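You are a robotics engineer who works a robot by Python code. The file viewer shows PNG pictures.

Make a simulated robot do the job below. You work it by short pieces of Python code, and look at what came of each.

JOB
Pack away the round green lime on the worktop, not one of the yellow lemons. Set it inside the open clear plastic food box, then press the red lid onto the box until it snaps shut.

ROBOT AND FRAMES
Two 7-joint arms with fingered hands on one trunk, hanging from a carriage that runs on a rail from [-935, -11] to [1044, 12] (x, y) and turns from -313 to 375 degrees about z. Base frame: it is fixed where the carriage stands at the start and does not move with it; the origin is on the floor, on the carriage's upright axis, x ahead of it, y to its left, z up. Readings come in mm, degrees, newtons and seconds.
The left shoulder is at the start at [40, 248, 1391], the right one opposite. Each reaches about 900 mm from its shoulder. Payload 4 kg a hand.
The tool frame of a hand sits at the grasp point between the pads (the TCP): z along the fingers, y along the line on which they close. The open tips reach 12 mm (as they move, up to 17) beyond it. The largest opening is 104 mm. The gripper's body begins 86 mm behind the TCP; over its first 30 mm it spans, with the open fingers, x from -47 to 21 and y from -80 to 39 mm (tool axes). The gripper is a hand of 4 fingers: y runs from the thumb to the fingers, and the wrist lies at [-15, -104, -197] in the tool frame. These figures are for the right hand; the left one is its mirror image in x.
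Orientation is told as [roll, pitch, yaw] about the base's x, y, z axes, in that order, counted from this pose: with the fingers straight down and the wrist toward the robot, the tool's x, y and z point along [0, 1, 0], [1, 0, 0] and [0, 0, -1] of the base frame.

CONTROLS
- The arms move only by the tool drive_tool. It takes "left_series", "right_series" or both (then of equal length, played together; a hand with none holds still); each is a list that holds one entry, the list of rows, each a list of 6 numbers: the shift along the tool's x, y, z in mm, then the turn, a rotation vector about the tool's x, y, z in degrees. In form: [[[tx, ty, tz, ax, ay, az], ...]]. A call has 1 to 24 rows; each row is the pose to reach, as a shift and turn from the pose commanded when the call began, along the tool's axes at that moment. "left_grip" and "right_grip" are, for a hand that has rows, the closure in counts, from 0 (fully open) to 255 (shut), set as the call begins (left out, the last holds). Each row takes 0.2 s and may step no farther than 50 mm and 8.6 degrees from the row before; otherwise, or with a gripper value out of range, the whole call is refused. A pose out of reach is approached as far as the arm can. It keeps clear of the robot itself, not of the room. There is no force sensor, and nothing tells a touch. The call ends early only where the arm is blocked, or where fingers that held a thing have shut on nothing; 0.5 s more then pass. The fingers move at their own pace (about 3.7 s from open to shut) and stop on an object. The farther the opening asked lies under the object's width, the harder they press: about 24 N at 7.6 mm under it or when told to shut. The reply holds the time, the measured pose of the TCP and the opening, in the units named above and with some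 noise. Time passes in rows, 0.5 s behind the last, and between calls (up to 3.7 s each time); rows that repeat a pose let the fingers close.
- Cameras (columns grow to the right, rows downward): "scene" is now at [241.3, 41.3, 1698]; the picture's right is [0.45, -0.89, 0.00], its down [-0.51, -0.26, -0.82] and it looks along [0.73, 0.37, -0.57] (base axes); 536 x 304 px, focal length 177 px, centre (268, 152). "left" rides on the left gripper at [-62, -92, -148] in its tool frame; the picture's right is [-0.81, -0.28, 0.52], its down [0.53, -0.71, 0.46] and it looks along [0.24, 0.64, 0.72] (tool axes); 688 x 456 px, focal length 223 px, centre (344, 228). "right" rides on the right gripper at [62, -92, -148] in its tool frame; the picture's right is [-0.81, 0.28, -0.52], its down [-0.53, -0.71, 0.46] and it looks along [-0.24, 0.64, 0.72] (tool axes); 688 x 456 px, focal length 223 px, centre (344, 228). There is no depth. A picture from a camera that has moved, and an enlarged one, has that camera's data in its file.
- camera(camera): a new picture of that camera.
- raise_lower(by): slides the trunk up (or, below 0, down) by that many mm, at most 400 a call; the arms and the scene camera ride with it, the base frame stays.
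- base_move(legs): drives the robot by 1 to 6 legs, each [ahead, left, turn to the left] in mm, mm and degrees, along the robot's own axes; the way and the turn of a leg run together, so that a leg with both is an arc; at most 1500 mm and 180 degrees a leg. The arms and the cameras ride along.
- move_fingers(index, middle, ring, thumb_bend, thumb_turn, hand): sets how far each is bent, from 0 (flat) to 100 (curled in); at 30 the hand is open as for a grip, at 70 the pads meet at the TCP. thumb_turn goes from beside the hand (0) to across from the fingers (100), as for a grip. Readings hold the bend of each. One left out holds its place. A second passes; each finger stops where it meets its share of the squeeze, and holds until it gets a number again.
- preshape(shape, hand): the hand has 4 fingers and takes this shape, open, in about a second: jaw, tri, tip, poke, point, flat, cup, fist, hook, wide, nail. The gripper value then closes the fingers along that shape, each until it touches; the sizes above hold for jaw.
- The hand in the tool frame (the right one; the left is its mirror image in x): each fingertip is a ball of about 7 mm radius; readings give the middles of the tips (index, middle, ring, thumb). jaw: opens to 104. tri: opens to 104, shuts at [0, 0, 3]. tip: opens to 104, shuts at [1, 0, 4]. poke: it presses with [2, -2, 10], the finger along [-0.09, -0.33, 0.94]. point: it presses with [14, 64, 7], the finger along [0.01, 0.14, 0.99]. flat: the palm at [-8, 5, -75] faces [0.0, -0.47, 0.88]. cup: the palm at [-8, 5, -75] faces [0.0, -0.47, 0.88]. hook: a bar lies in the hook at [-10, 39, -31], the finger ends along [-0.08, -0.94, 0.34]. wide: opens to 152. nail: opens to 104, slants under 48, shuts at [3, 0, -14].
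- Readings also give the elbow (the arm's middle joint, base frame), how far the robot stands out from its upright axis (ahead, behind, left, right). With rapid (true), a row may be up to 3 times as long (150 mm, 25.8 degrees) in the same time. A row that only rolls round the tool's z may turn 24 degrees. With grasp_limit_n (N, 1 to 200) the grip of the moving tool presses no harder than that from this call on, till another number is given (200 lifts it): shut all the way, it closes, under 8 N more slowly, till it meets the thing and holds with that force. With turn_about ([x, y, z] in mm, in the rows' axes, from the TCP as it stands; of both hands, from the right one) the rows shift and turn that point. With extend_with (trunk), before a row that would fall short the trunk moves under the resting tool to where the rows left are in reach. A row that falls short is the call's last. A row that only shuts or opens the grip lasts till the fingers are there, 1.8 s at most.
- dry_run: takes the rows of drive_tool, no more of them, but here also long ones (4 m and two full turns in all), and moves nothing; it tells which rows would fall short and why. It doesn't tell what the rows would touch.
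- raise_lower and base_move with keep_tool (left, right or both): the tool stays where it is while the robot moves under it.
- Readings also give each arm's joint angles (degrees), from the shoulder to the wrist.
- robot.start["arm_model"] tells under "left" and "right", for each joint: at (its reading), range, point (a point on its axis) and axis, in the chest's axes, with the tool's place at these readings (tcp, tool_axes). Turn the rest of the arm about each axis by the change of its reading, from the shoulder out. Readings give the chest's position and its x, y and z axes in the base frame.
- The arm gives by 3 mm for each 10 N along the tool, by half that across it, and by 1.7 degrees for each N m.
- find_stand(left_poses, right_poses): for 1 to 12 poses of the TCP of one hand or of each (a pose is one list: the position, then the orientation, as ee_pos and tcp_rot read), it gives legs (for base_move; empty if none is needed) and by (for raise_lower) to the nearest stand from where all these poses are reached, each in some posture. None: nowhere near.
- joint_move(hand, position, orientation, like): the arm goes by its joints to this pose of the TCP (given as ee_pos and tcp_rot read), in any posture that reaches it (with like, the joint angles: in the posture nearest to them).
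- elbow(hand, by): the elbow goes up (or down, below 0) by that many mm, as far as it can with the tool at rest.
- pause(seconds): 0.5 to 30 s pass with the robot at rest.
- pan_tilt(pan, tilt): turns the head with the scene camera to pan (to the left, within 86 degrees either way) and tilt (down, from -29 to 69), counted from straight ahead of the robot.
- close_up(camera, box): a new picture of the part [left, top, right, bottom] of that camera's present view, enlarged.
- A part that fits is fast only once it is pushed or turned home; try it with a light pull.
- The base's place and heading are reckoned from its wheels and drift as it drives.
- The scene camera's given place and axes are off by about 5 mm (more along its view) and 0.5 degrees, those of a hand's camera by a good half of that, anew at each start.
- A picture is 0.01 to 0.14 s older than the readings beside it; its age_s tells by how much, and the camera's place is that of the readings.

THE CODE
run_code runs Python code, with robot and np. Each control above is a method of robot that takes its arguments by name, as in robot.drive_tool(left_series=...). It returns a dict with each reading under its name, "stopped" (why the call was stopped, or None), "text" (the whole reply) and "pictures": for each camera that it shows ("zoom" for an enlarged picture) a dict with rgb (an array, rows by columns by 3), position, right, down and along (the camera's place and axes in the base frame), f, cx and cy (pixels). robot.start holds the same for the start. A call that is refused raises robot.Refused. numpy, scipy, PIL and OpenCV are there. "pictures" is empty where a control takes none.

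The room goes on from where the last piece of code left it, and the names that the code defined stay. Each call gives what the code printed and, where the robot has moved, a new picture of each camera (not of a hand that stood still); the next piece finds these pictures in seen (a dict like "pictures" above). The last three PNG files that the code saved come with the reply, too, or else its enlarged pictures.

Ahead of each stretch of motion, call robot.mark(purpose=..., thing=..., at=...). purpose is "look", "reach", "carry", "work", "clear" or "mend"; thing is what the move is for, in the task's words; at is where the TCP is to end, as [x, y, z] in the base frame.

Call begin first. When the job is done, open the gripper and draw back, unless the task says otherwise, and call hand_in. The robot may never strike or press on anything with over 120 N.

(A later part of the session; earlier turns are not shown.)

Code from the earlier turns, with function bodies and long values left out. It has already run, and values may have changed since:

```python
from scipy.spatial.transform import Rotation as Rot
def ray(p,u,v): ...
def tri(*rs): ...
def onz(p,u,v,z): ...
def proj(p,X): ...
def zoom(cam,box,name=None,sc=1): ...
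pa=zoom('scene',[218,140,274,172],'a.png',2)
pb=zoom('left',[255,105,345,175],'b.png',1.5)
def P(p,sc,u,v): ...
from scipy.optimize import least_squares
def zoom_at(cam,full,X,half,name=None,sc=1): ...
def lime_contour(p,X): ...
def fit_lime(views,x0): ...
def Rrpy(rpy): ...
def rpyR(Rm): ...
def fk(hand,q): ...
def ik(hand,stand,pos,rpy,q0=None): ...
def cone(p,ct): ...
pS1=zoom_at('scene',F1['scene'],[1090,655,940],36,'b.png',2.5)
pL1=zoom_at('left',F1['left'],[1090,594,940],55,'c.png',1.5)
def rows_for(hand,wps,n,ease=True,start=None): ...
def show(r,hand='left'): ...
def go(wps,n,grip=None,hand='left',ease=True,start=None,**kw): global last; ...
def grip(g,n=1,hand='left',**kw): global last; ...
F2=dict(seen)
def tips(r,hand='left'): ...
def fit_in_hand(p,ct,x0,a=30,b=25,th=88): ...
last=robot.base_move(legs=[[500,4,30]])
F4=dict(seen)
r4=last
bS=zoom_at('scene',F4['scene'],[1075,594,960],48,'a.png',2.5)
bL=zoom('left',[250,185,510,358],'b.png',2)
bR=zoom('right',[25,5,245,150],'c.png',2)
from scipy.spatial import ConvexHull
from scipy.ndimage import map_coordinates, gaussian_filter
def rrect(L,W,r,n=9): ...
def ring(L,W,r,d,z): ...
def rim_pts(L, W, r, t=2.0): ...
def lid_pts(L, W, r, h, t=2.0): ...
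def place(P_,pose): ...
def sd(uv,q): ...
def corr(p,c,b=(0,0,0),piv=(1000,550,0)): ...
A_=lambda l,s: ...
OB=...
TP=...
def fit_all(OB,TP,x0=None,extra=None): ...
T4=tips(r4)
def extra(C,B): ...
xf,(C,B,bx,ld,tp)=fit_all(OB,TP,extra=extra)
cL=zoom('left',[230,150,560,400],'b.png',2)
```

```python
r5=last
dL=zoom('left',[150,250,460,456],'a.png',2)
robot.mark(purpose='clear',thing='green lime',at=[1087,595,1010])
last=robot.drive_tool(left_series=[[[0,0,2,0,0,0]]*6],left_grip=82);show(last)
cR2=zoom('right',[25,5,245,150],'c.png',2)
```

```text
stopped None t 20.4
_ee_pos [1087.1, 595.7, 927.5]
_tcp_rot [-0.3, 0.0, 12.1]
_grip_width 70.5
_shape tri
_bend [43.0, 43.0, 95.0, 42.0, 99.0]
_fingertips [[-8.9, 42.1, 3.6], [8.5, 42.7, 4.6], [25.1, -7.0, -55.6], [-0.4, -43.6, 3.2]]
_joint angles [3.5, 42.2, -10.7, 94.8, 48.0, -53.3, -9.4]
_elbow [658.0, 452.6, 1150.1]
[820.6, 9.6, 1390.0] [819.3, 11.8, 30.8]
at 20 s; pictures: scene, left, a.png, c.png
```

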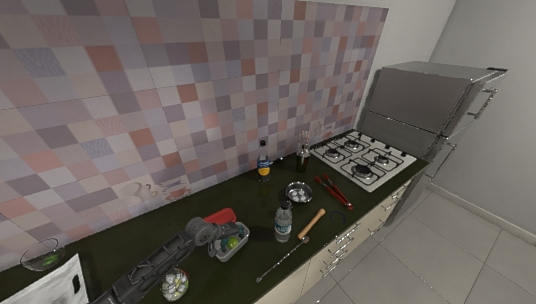

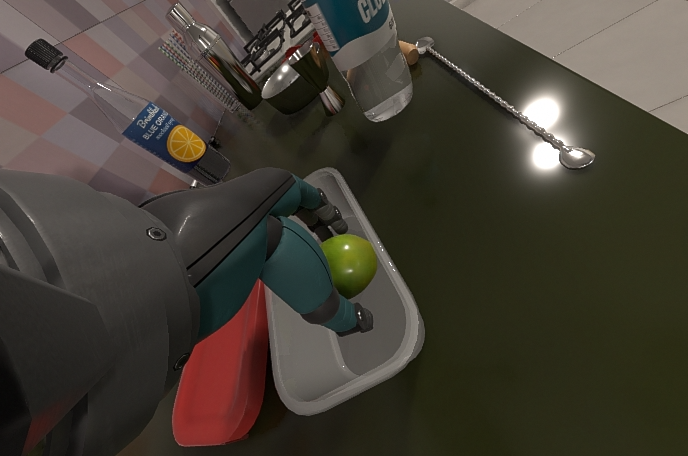

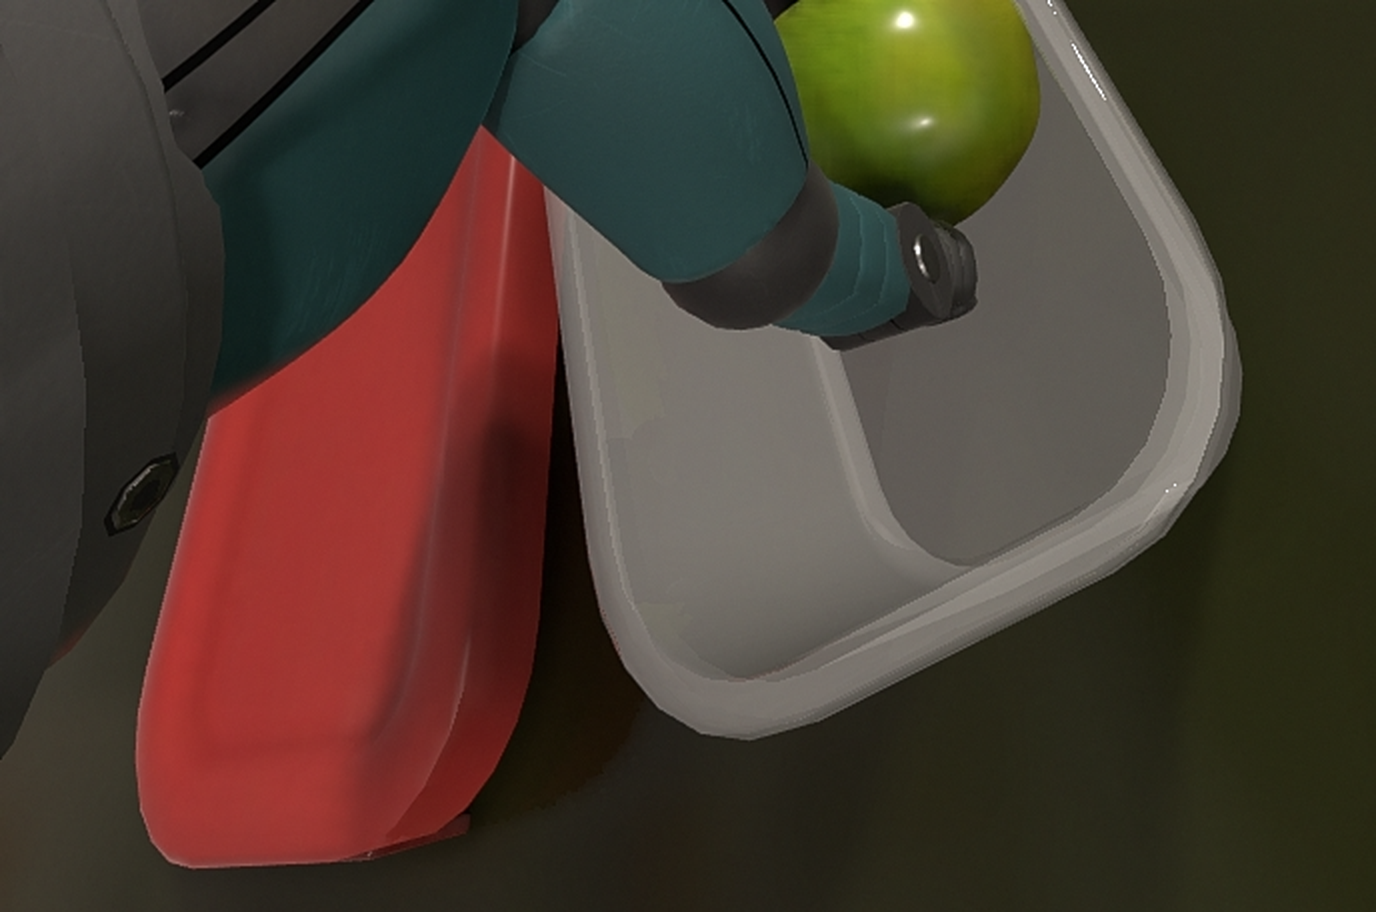

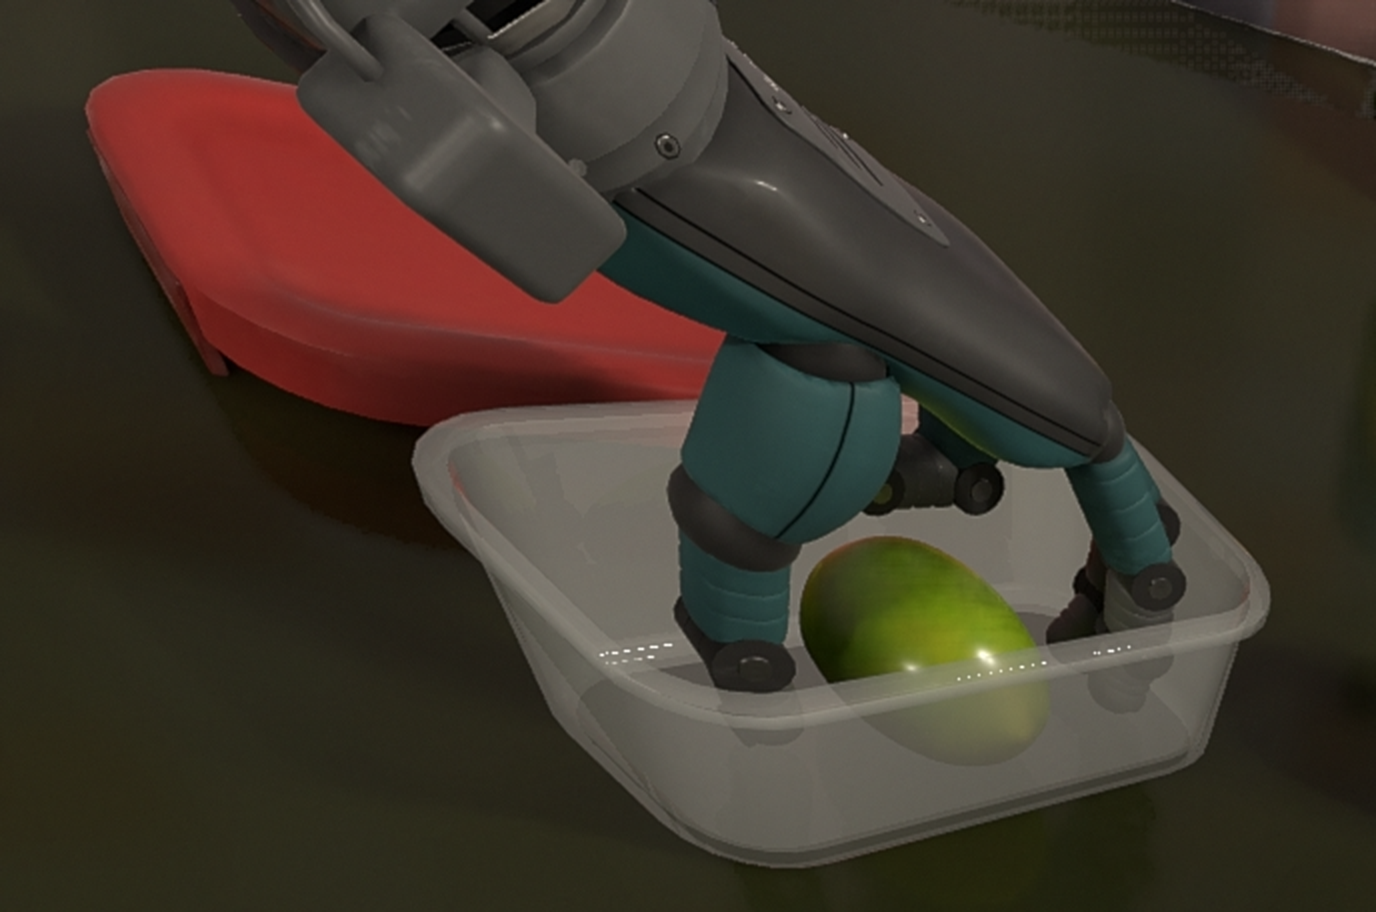

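```python
wp=[[1087,596,985,0,0,13],[1082,625,1015,0,0,35],[1070,735,1000,0,0,90]]
print(robot.dry_run(left_series=[rows_for('left',wp+[[1070,735,927,0,0,90]],20)])['text'])
rw=np.array(rows_for('left',wp,18));print(np.abs(np.diff(rw,axis=0)).max(0))
robot.mark(purpose='reach',thing='red lid',at=[1070,735,927])
go(wp,18)
last=robot.preshape(shape='wide',hand='left');show(last)
```

```text
every row is in reach
left fingertips at the last pose, as now bent (base frame): [[1078.0, 776.0, 925.0], [1061.0, 776.0, 925.0], [1044.0, 727.0, 983.0], [1069.0, 690.0, 925.0]]
[12.95  1.38 14.05  0.02  0.08  8.33]
stopped None t 24.4
_ee_pos [1070.9, 733.2, 999.9]
_tcp_rot [-0.1, -0.2, 89.7]
_grip_width 70.7
_shape tri
_bend [43.0, 43.0, 95.0, 42.0, 99.0]
_fingertips [[-8.9, 42.1, 3.6], [8.5, 42.7, 4.6], [25.1, -7.0, -55.6], [-0.4, -43.6, 3.2]]
_joint angles [21.0, 30.0, -5.1, 85.0, -1.2, -84.7, 58.5]
_elbow [757.4, 445.4, 1139.4]
[820.6, 9.5, 1390.0] [819.3, 11.8, 30.9]
stopped None t 25.3
_ee_pos [1071.0, 733.2, 1000.2]
_tcp_rot [-0.1, -0.3, 89.6]
_grip_width 148.5
_shape wide
_bend [15.0, 17.0, 19.0, 0.0, 100.0]
_fingertips [[-6.1, 82.1, -13.5], [10.9, 81.1, -10.8], [30.1, 76.4, -13.1], [-0.1, -83.9, -12.3]]
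_joint angles [20.9, 30.0, -5.1, 85.1, -1.2, -84.7, 58.5]
_elbow [755.7, 447.3, 1143.1]
[820.6, 9.6, 1390.0] [819.3, 11.8, 30.9]
at 25 s; pictures: scene, left
```

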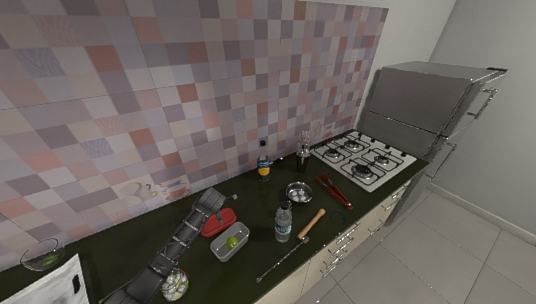

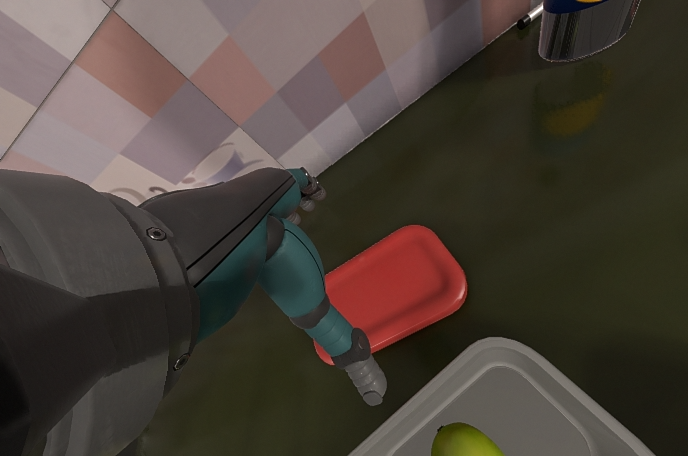

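```python
F6=dict(seen);r6=last
eS=zoom_at('scene',F6['scene'],[1075,650,950],52,'a.png',2.5)
eL=zoom('left',[295,205,675,456],'b.png',2)
eR=zoom('right',[25,5,245,150],'c.png',2)
```

```text
at 25 s; pictures: a.png, b.png, c.png
```

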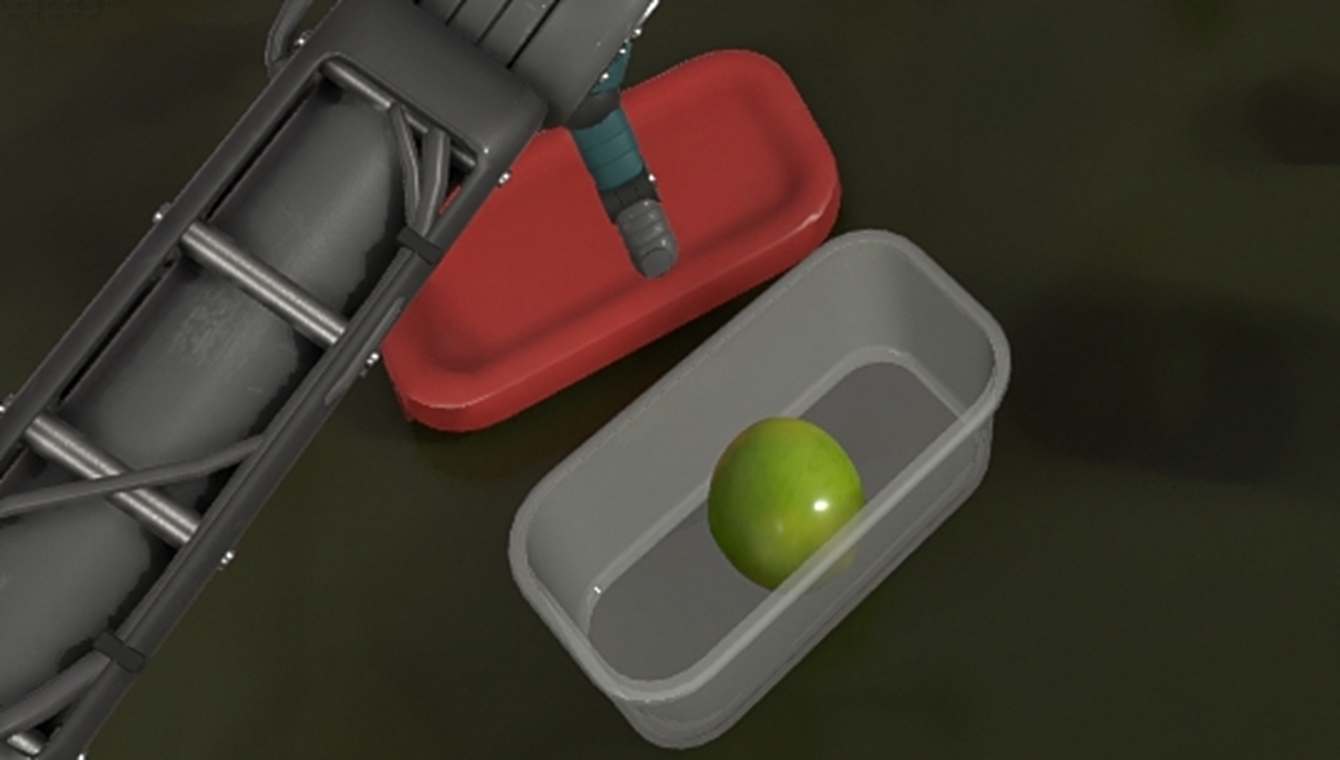

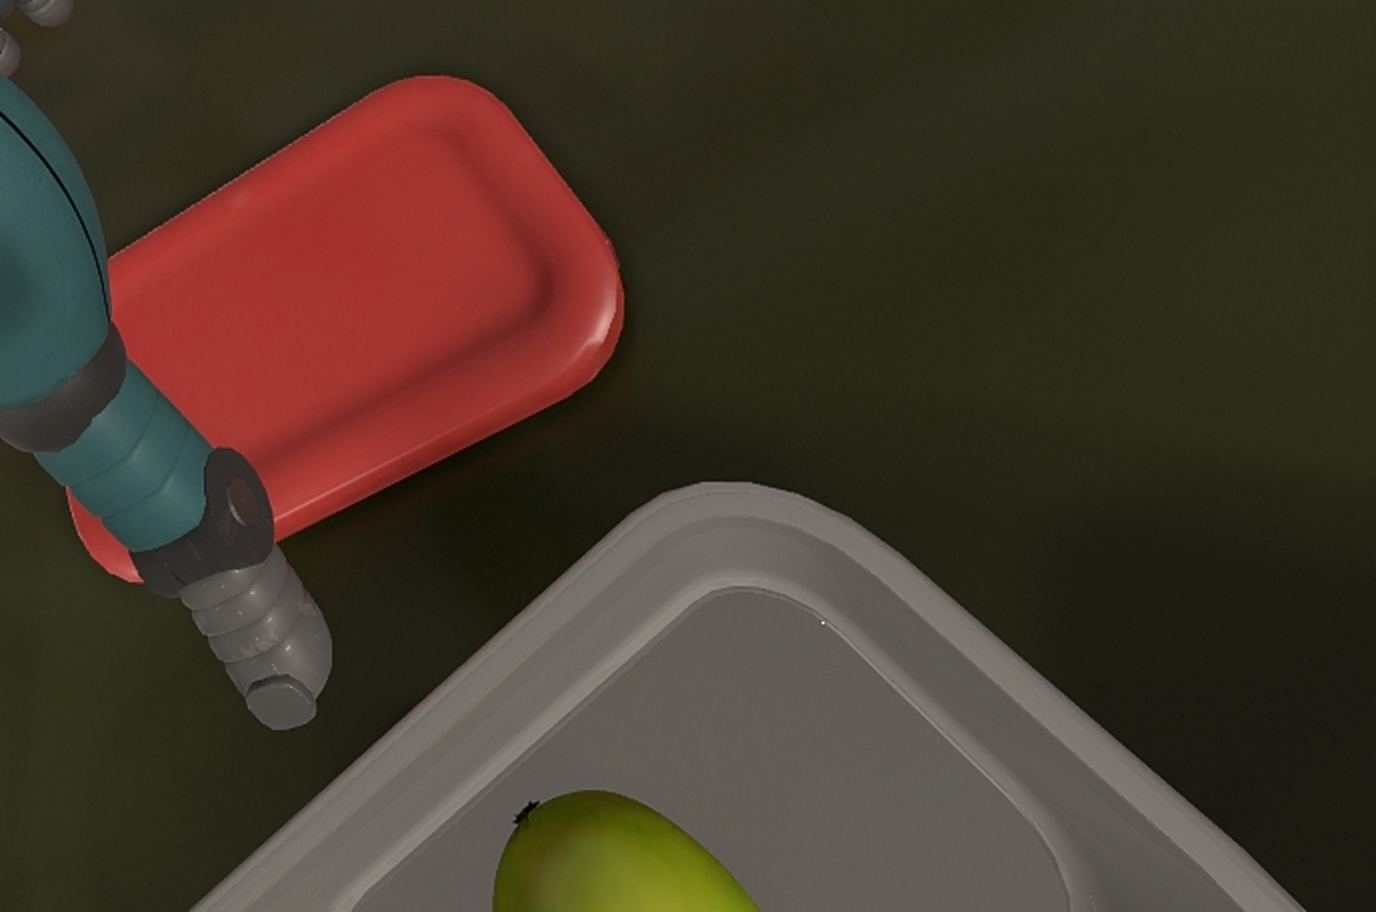

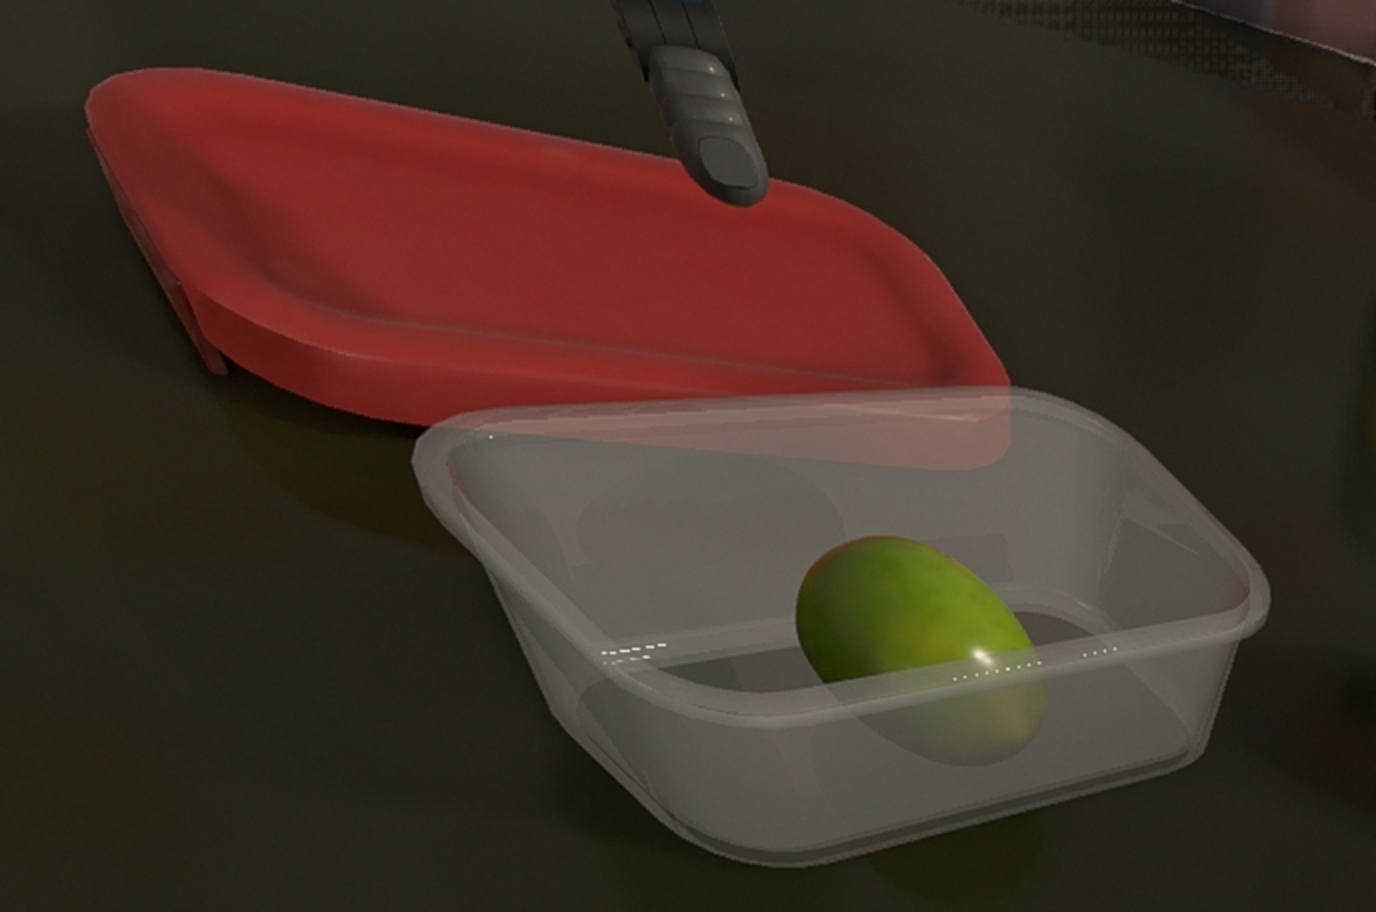

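```python
OB2=OB+[
('box','left',2,cL,A_([(372,127),(415,96),(465,82),(498,93),(560,187),(650,333),(750,497),(795,580),(245,530),(262,700),(280,840),(600,892),(720,826)],2)),
('box','left',2,dL,A_([(548,200),(565,370),(585,530),(602,615),(660,709),(750,740),(825,718),(960,653),(1110,575),(1215,275),(1130,125)],2)),
('lid','left',2,dL,A_([(205,425),(175,545),(145,670),(136,750),(147,835),(195,868),(300,863),(497,768),(530,680),(545,530),(556,370)],2)),
('box','left',2,eL,A_([(200,902),(350,767),(500,632),(620,523),(665,493),(730,481),(800,492),(855,522),(1000,643),(1150,773),(1295,900)],2)),
('lid','left',2,eL,A_([(115,258),(240,179),(370,94),(425,75),(480,86),(530,140),(590,218),(623,300),(612,358),(570,396),(450,458),(285,539),(67,495),(80,540),(115,576)],2)),
('lid','scene',2,eS,A_([(630,88),(690,60),(740,50),(785,72),(825,140),(841,195),(822,245),(700,318),(600,369),(500,421),(450,431),(385,365),(447,200)],2.5)),
('box','scene',2,eS,A_([(509,548),(525,498),(600,431),(700,347),(800,262),(865,229),(910,242),(990,315),(1011,365),(995,415),(900,510),(720,675),(650,704),(605,693),(520,590)],2.5)),
('lid','right',2,eR,A_([(86,105),(110,77),(180,68),(300,90),(500,127),(660,157),(830,196),(925,251),(970,319),(1008,380),(1010,440),(970,469),(800,456),(600,440),(400,423),(300,396),(235,358)],2)),
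]
TP2=[TP[0]+[('left',2,dL,A_((469,832),2))]]
def refine(p,q,uv,rng=3.0):
    h=ConvexHull(uv);k=(q@h.equations[:,:2].T+h.equations[:,2]).argmax(1);N=h.equations[k,:2]
    im=np.stack([gaussian_filter(p['rgb'][...,i].astype(float),0.7) for i in range(3)])
    s=np.arange(-rng-.5,rng+.51,0.1);out=[]
    for a,n in zip(q,N):
        t=np.array([-n[1],n[0]]);pr=0
        for w in (-1.5,0,1.5):
            xy=a[None]+s[:,None]*n+w*t-0.5
            pr=pr+np.stack([map_coordinates(c,[xy[:,1],xy[:,0]],order=1,mode='nearest') for c in im])
        g=np.linalg.norm(pr[:,10:]-pr[:,:-10],axis=0);out.append(a+n*s[5:-5][g.argmax()])
    return np.array(out)
M=dict(box=place(rim_pts(*bx[4:7]),[*bx[:3],0,0,bx[3]]),lid=place(lid_pts(*ld[4:8]),[*ld[:3],0,0,ld[3]]))
OB3=[(ob,cam,st,p,refine(p,q,proj(corr(p,C[cam],B[st]),M[ob]),1.5)) for ob,cam,st,p,q in OB2]
T6=tips(r6)
def extra(C,B):
    o=[]
    for cam,p,X,q in (('scene',bS,T4[3],A_((352,407),2.5)),('scene',eS,T6[3],A_((654,250),2.5)),('left',eL,T6[3],A_((283,675),2)),('right',eR,T6[3],A_((728,160),2))):
        pc_=corr(p,C[cam]);o.append((proj(pc_,X)-q)*((X-pc_['position'])@pc_['along'])/p['f']/2.0)
    return o
xf,(C,B,bx,ld,tp)=fit_all(OB3,TP2,xf,extra=extra)
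print(C,B,'\nbox',bx,'\nlid',ld,tp)
```

```text
[0.55, 1.03, 0.36, 0.69, 0.88, 0.62, 0.48, 0.61, 0.64, 0.25, 0.77, 0.47, 0.6, 0.54, 0.36, 0.24, 3.58, 0.83, 0.23, 0.63, 0.38, 0.27, 0.2, 0.29, 1.02, 2.07, 0.79, 1.36, 0.44, 0.99, 1.29, 1.14, 0.35, 0.17]
{'scene': array([-4.65, -2.17, -8.39, -0.62,  0.01,  0.25]), 'left': array([ 1.38,  4.28, -2.94,  0.16,  0.47, -0.04]), 'right': array([-2.84, -2.67,  2.43, -0.41, -0.01, -0.2 ])} [array([ 2.27,  4.24, -0.07]), array([0.72, 0.56, 0.16]), array([0., 0., 0.])] 
box [1079.55  593.85  967.59   14.65  163.39   90.83   26.83] 
lid [1065.28  732.    931.73    0.43  170.55   98.5    30.85   15.18] [[981.15 706.16 907.17]]
at 25 s; pictures: none, as the robot has not moved
```

```python
robot.mark(purpose='reach',thing='red lid',at=[1069,733,925])
go([[1069,733,925,0,0,90.3]],8,grip=52)
fL=zoom('left',[230,140,610,391],'b.png',2)
fR=zoom('right',[25,5,245,150],'c.png',2)
```

```text
stopped None t 27.3
_ee_pos [1069.6, 732.0, 927.4]
_tcp_rot [0.2, 0.3, 90.5]
_grip_width 119.7
_shape wide
_bend [26.0, 25.0, 24.0, 4.0, 98.0]
_fingertips [[-5.2, 67.0, -2.3], [11.4, 67.6, -0.2], [27.3, 68.7, -5.6], [-0.2, -67.8, -2.9]]
_joint angles [19.6, 27.1, -6.6, 75.7, -4.4, -75.6, 62.1]
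_elbow [761.0, 433.7, 1126.3]
[820.6, 9.6, 1390.0] [819.3, 11.8, 30.9]
at 27 s; pictures: scene, left, b.png, c.png
```

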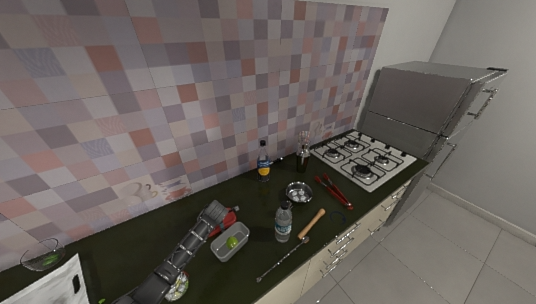

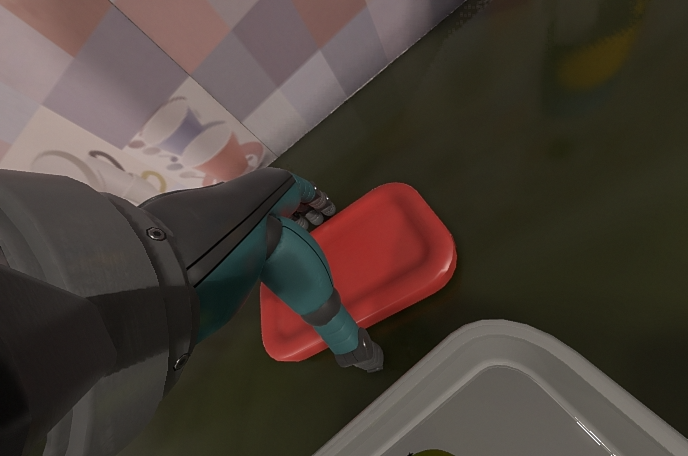

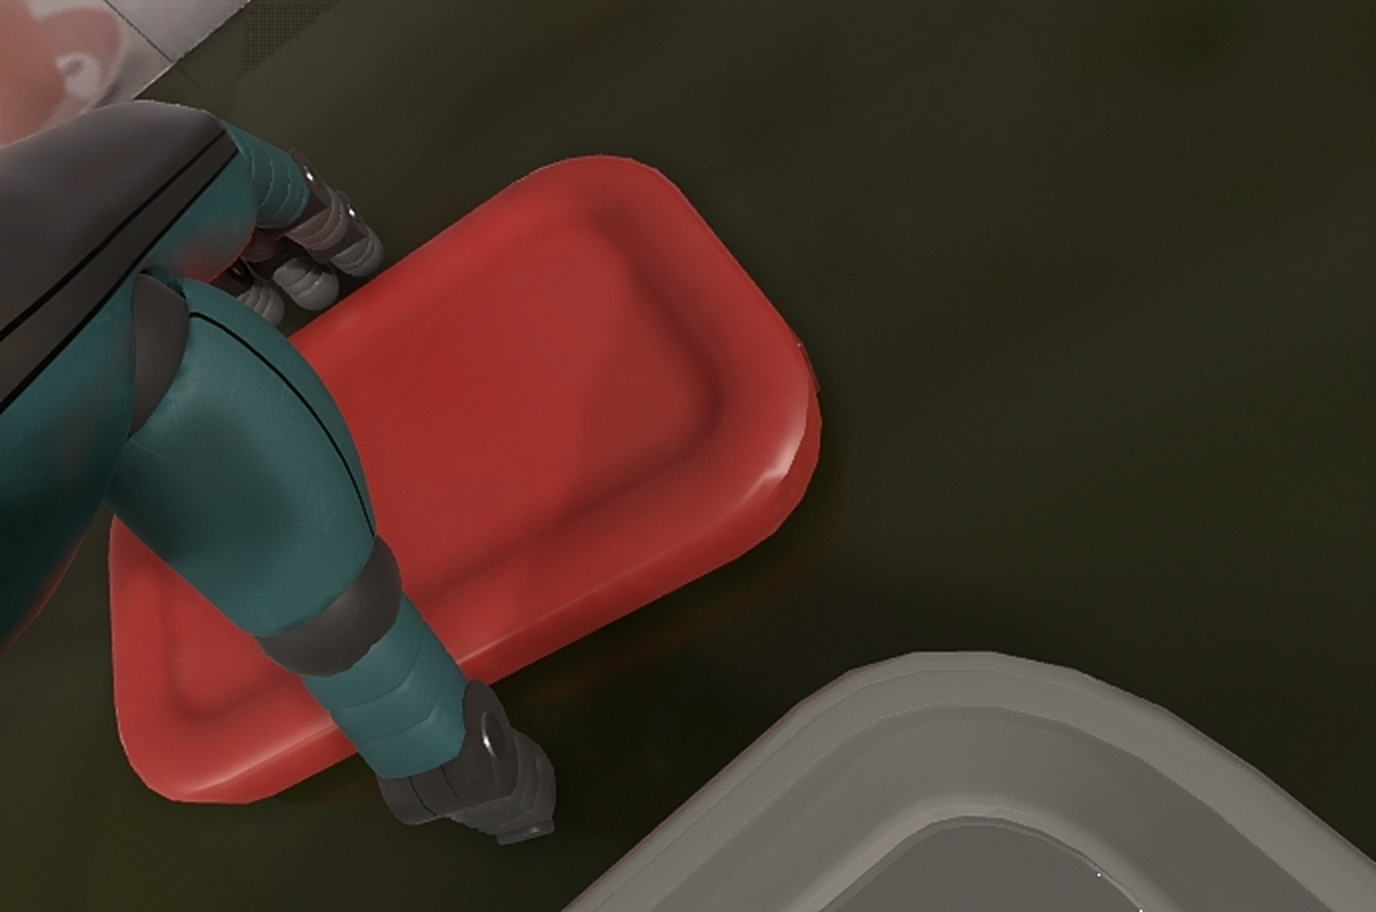

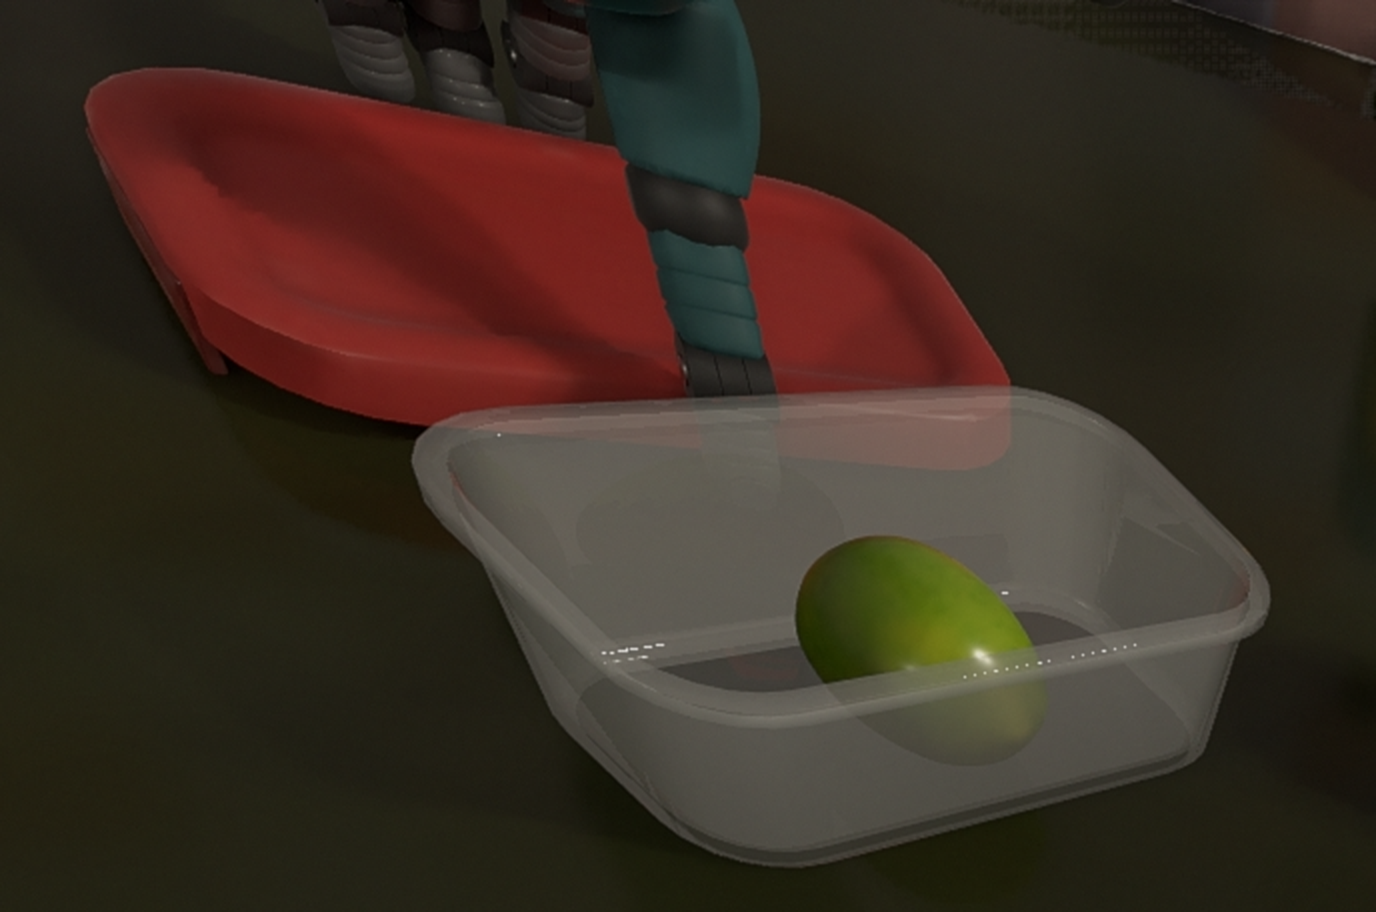

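```python
r7=last
last=robot.drive_tool(left_series=[[[0,0,4,0,0,0]]*2],left_grip=62);show(last)
grip(255,1,grasp_limit_n=14)
gL=zoom('left',[230,140,610,391],'b.png',2)
gR=zoom('right',[25,5,245,150],'c.png',2)
```

```text
stopped None t 28.2
_ee_pos [1068.2, 733.7, 923.0]
_tcp_rot [0.2, 0.3, 90.5]
_grip_width 117.5
_shape wide
_bend [33.0, 28.0, 26.0, 37.0, 98.0]
_fingertips [[-6.4, 59.3, 0.0], [10.9, 62.1, -0.2], [26.9, 65.2, -2.8], [0.0, -51.6, 1.2]]
_joint angles [19.5, 27.0, -6.6, 75.2, -4.5, -74.9, 62.2]
_elbow [762.1, 433.3, 1123.9]
[820.6, 9.6, 1390.0] [819.3, 11.8, 30.8]
stopped None t 28.9
_ee_pos [1067.3, 732.8, 922.7]
_tcp_rot [0.2, 0.3, 90.5]
_grip_width 112.6
_shape wide
_bend [33.0, 31.0, 30.0, 36.0, 98.0]
_fingertips [[-5.9, 58.0, 1.2], [11.7, 59.2, 1.8], [27.3, 60.2, -0.2], [0.9, -52.7, 3.5]]
_joint angles [19.5, 27.0, -6.5, 75.3, -4.4, -75.1, 62.2]
_elbow [762.1, 433.3, 1123.9]
[820.7, 9.6, 1390.0] [819.3, 11.8, 30.8]
at 29 s; pictures: scene, left, b.png, c.png
```

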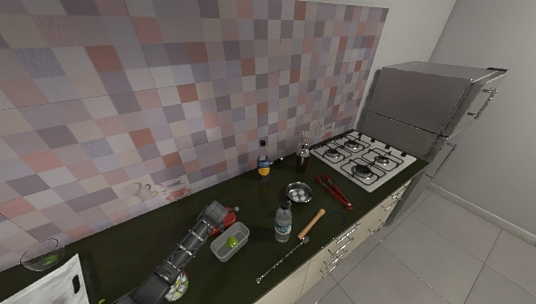

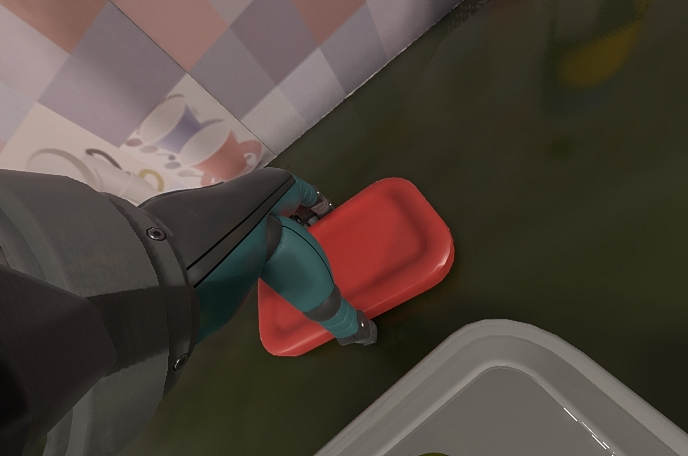

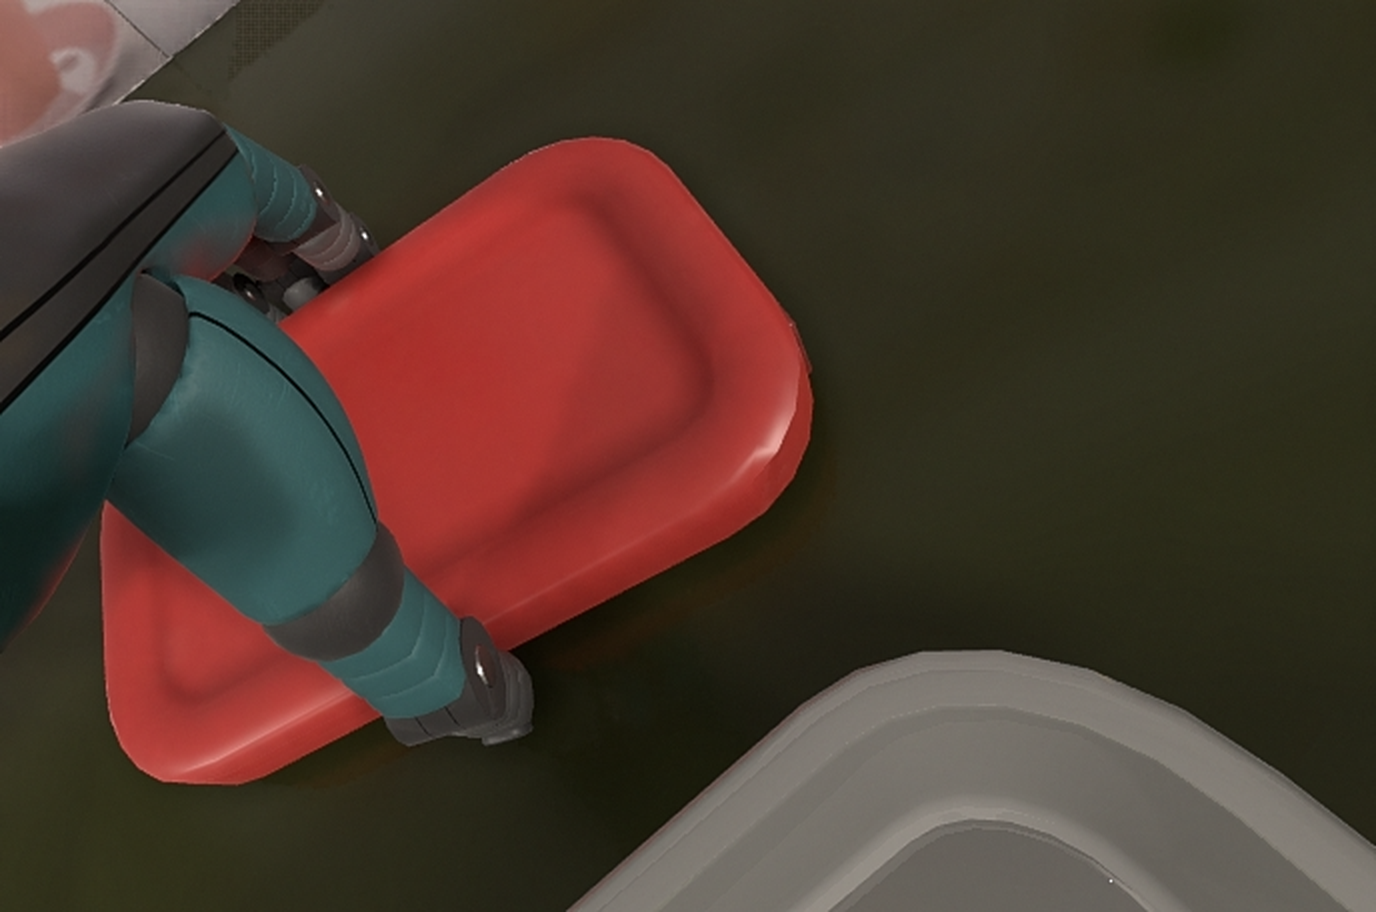

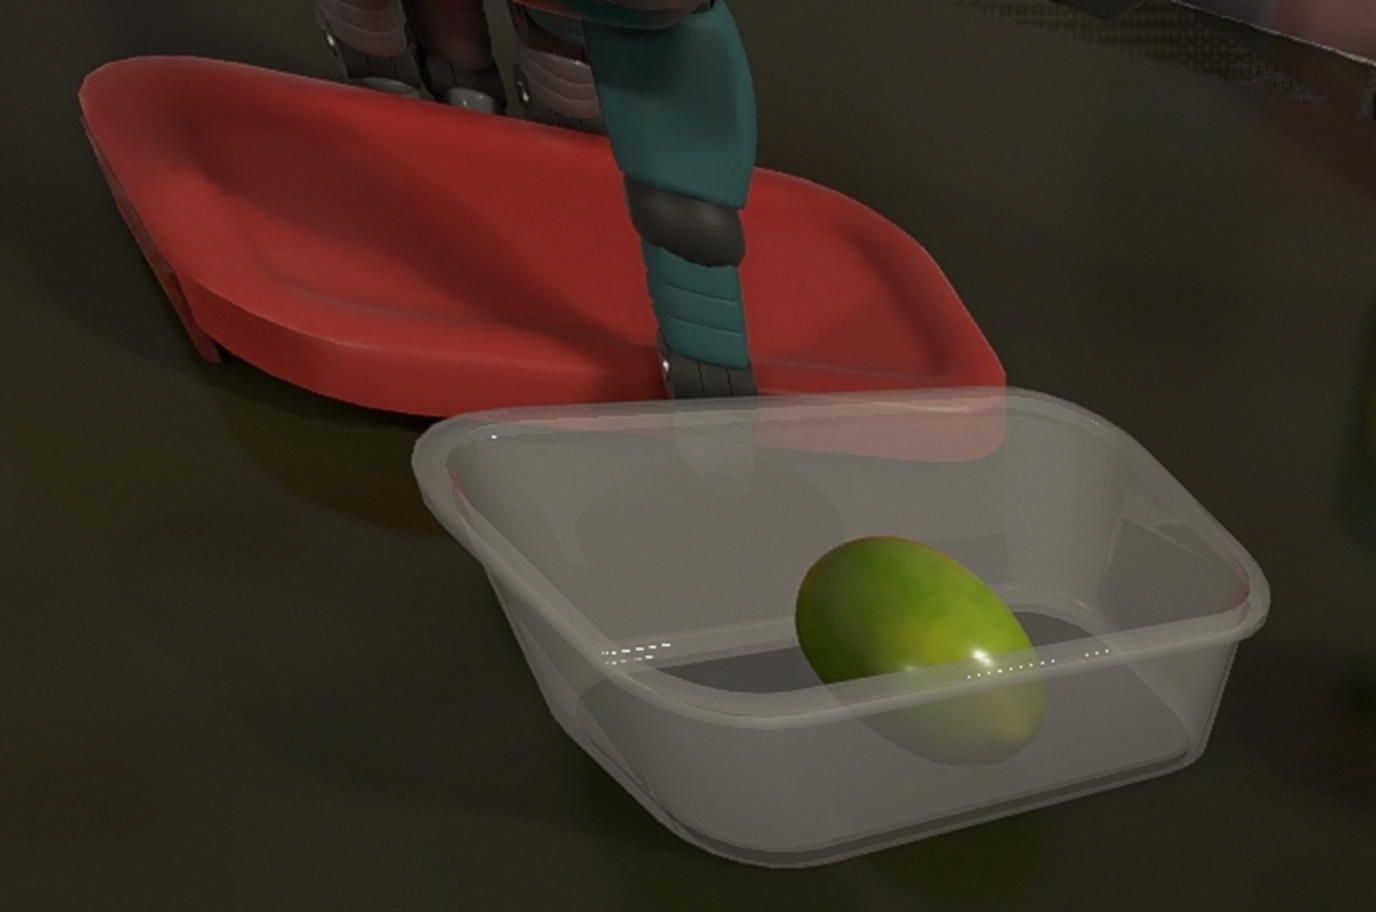

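```python
r8=last
robot.mark(purpose='carry',thing='red lid',at=[1083.5,593,962])
go([[1067.5,732,965,0,0,90.5],[1070,712,1003,0,0,93]],7)
hL=zoom('left',[230,140,610,391],'b.png',2)
hR=zoom('right',[0,0,245,162],'c.png',2)
```

```text
stopped None t 30.8
_ee_pos [1069.7, 712.6, 1003.6]
_tcp_rot [0.0, -0.3, 93.2]
_grip_width 93.7
_shape wide
_bend [32.0, 33.0, 33.0, 35.0, 98.0]
_fingertips [[-5.7, 57.4, 2.4], [10.7, 54.6, 4.5], [27.9, 55.1, 1.3], [-0.2, -55.7, 2.7]]
_joint angles [19.8, 28.5, -5.5, 88.4, -3.9, -89.0, 62.2]
_elbow [758.0, 438.4, 1135.3]
[820.6, 9.6, 1389.8] [819.3, 11.8, 30.9]
at 31 s; pictures: scene, left, b.png, c.png
```

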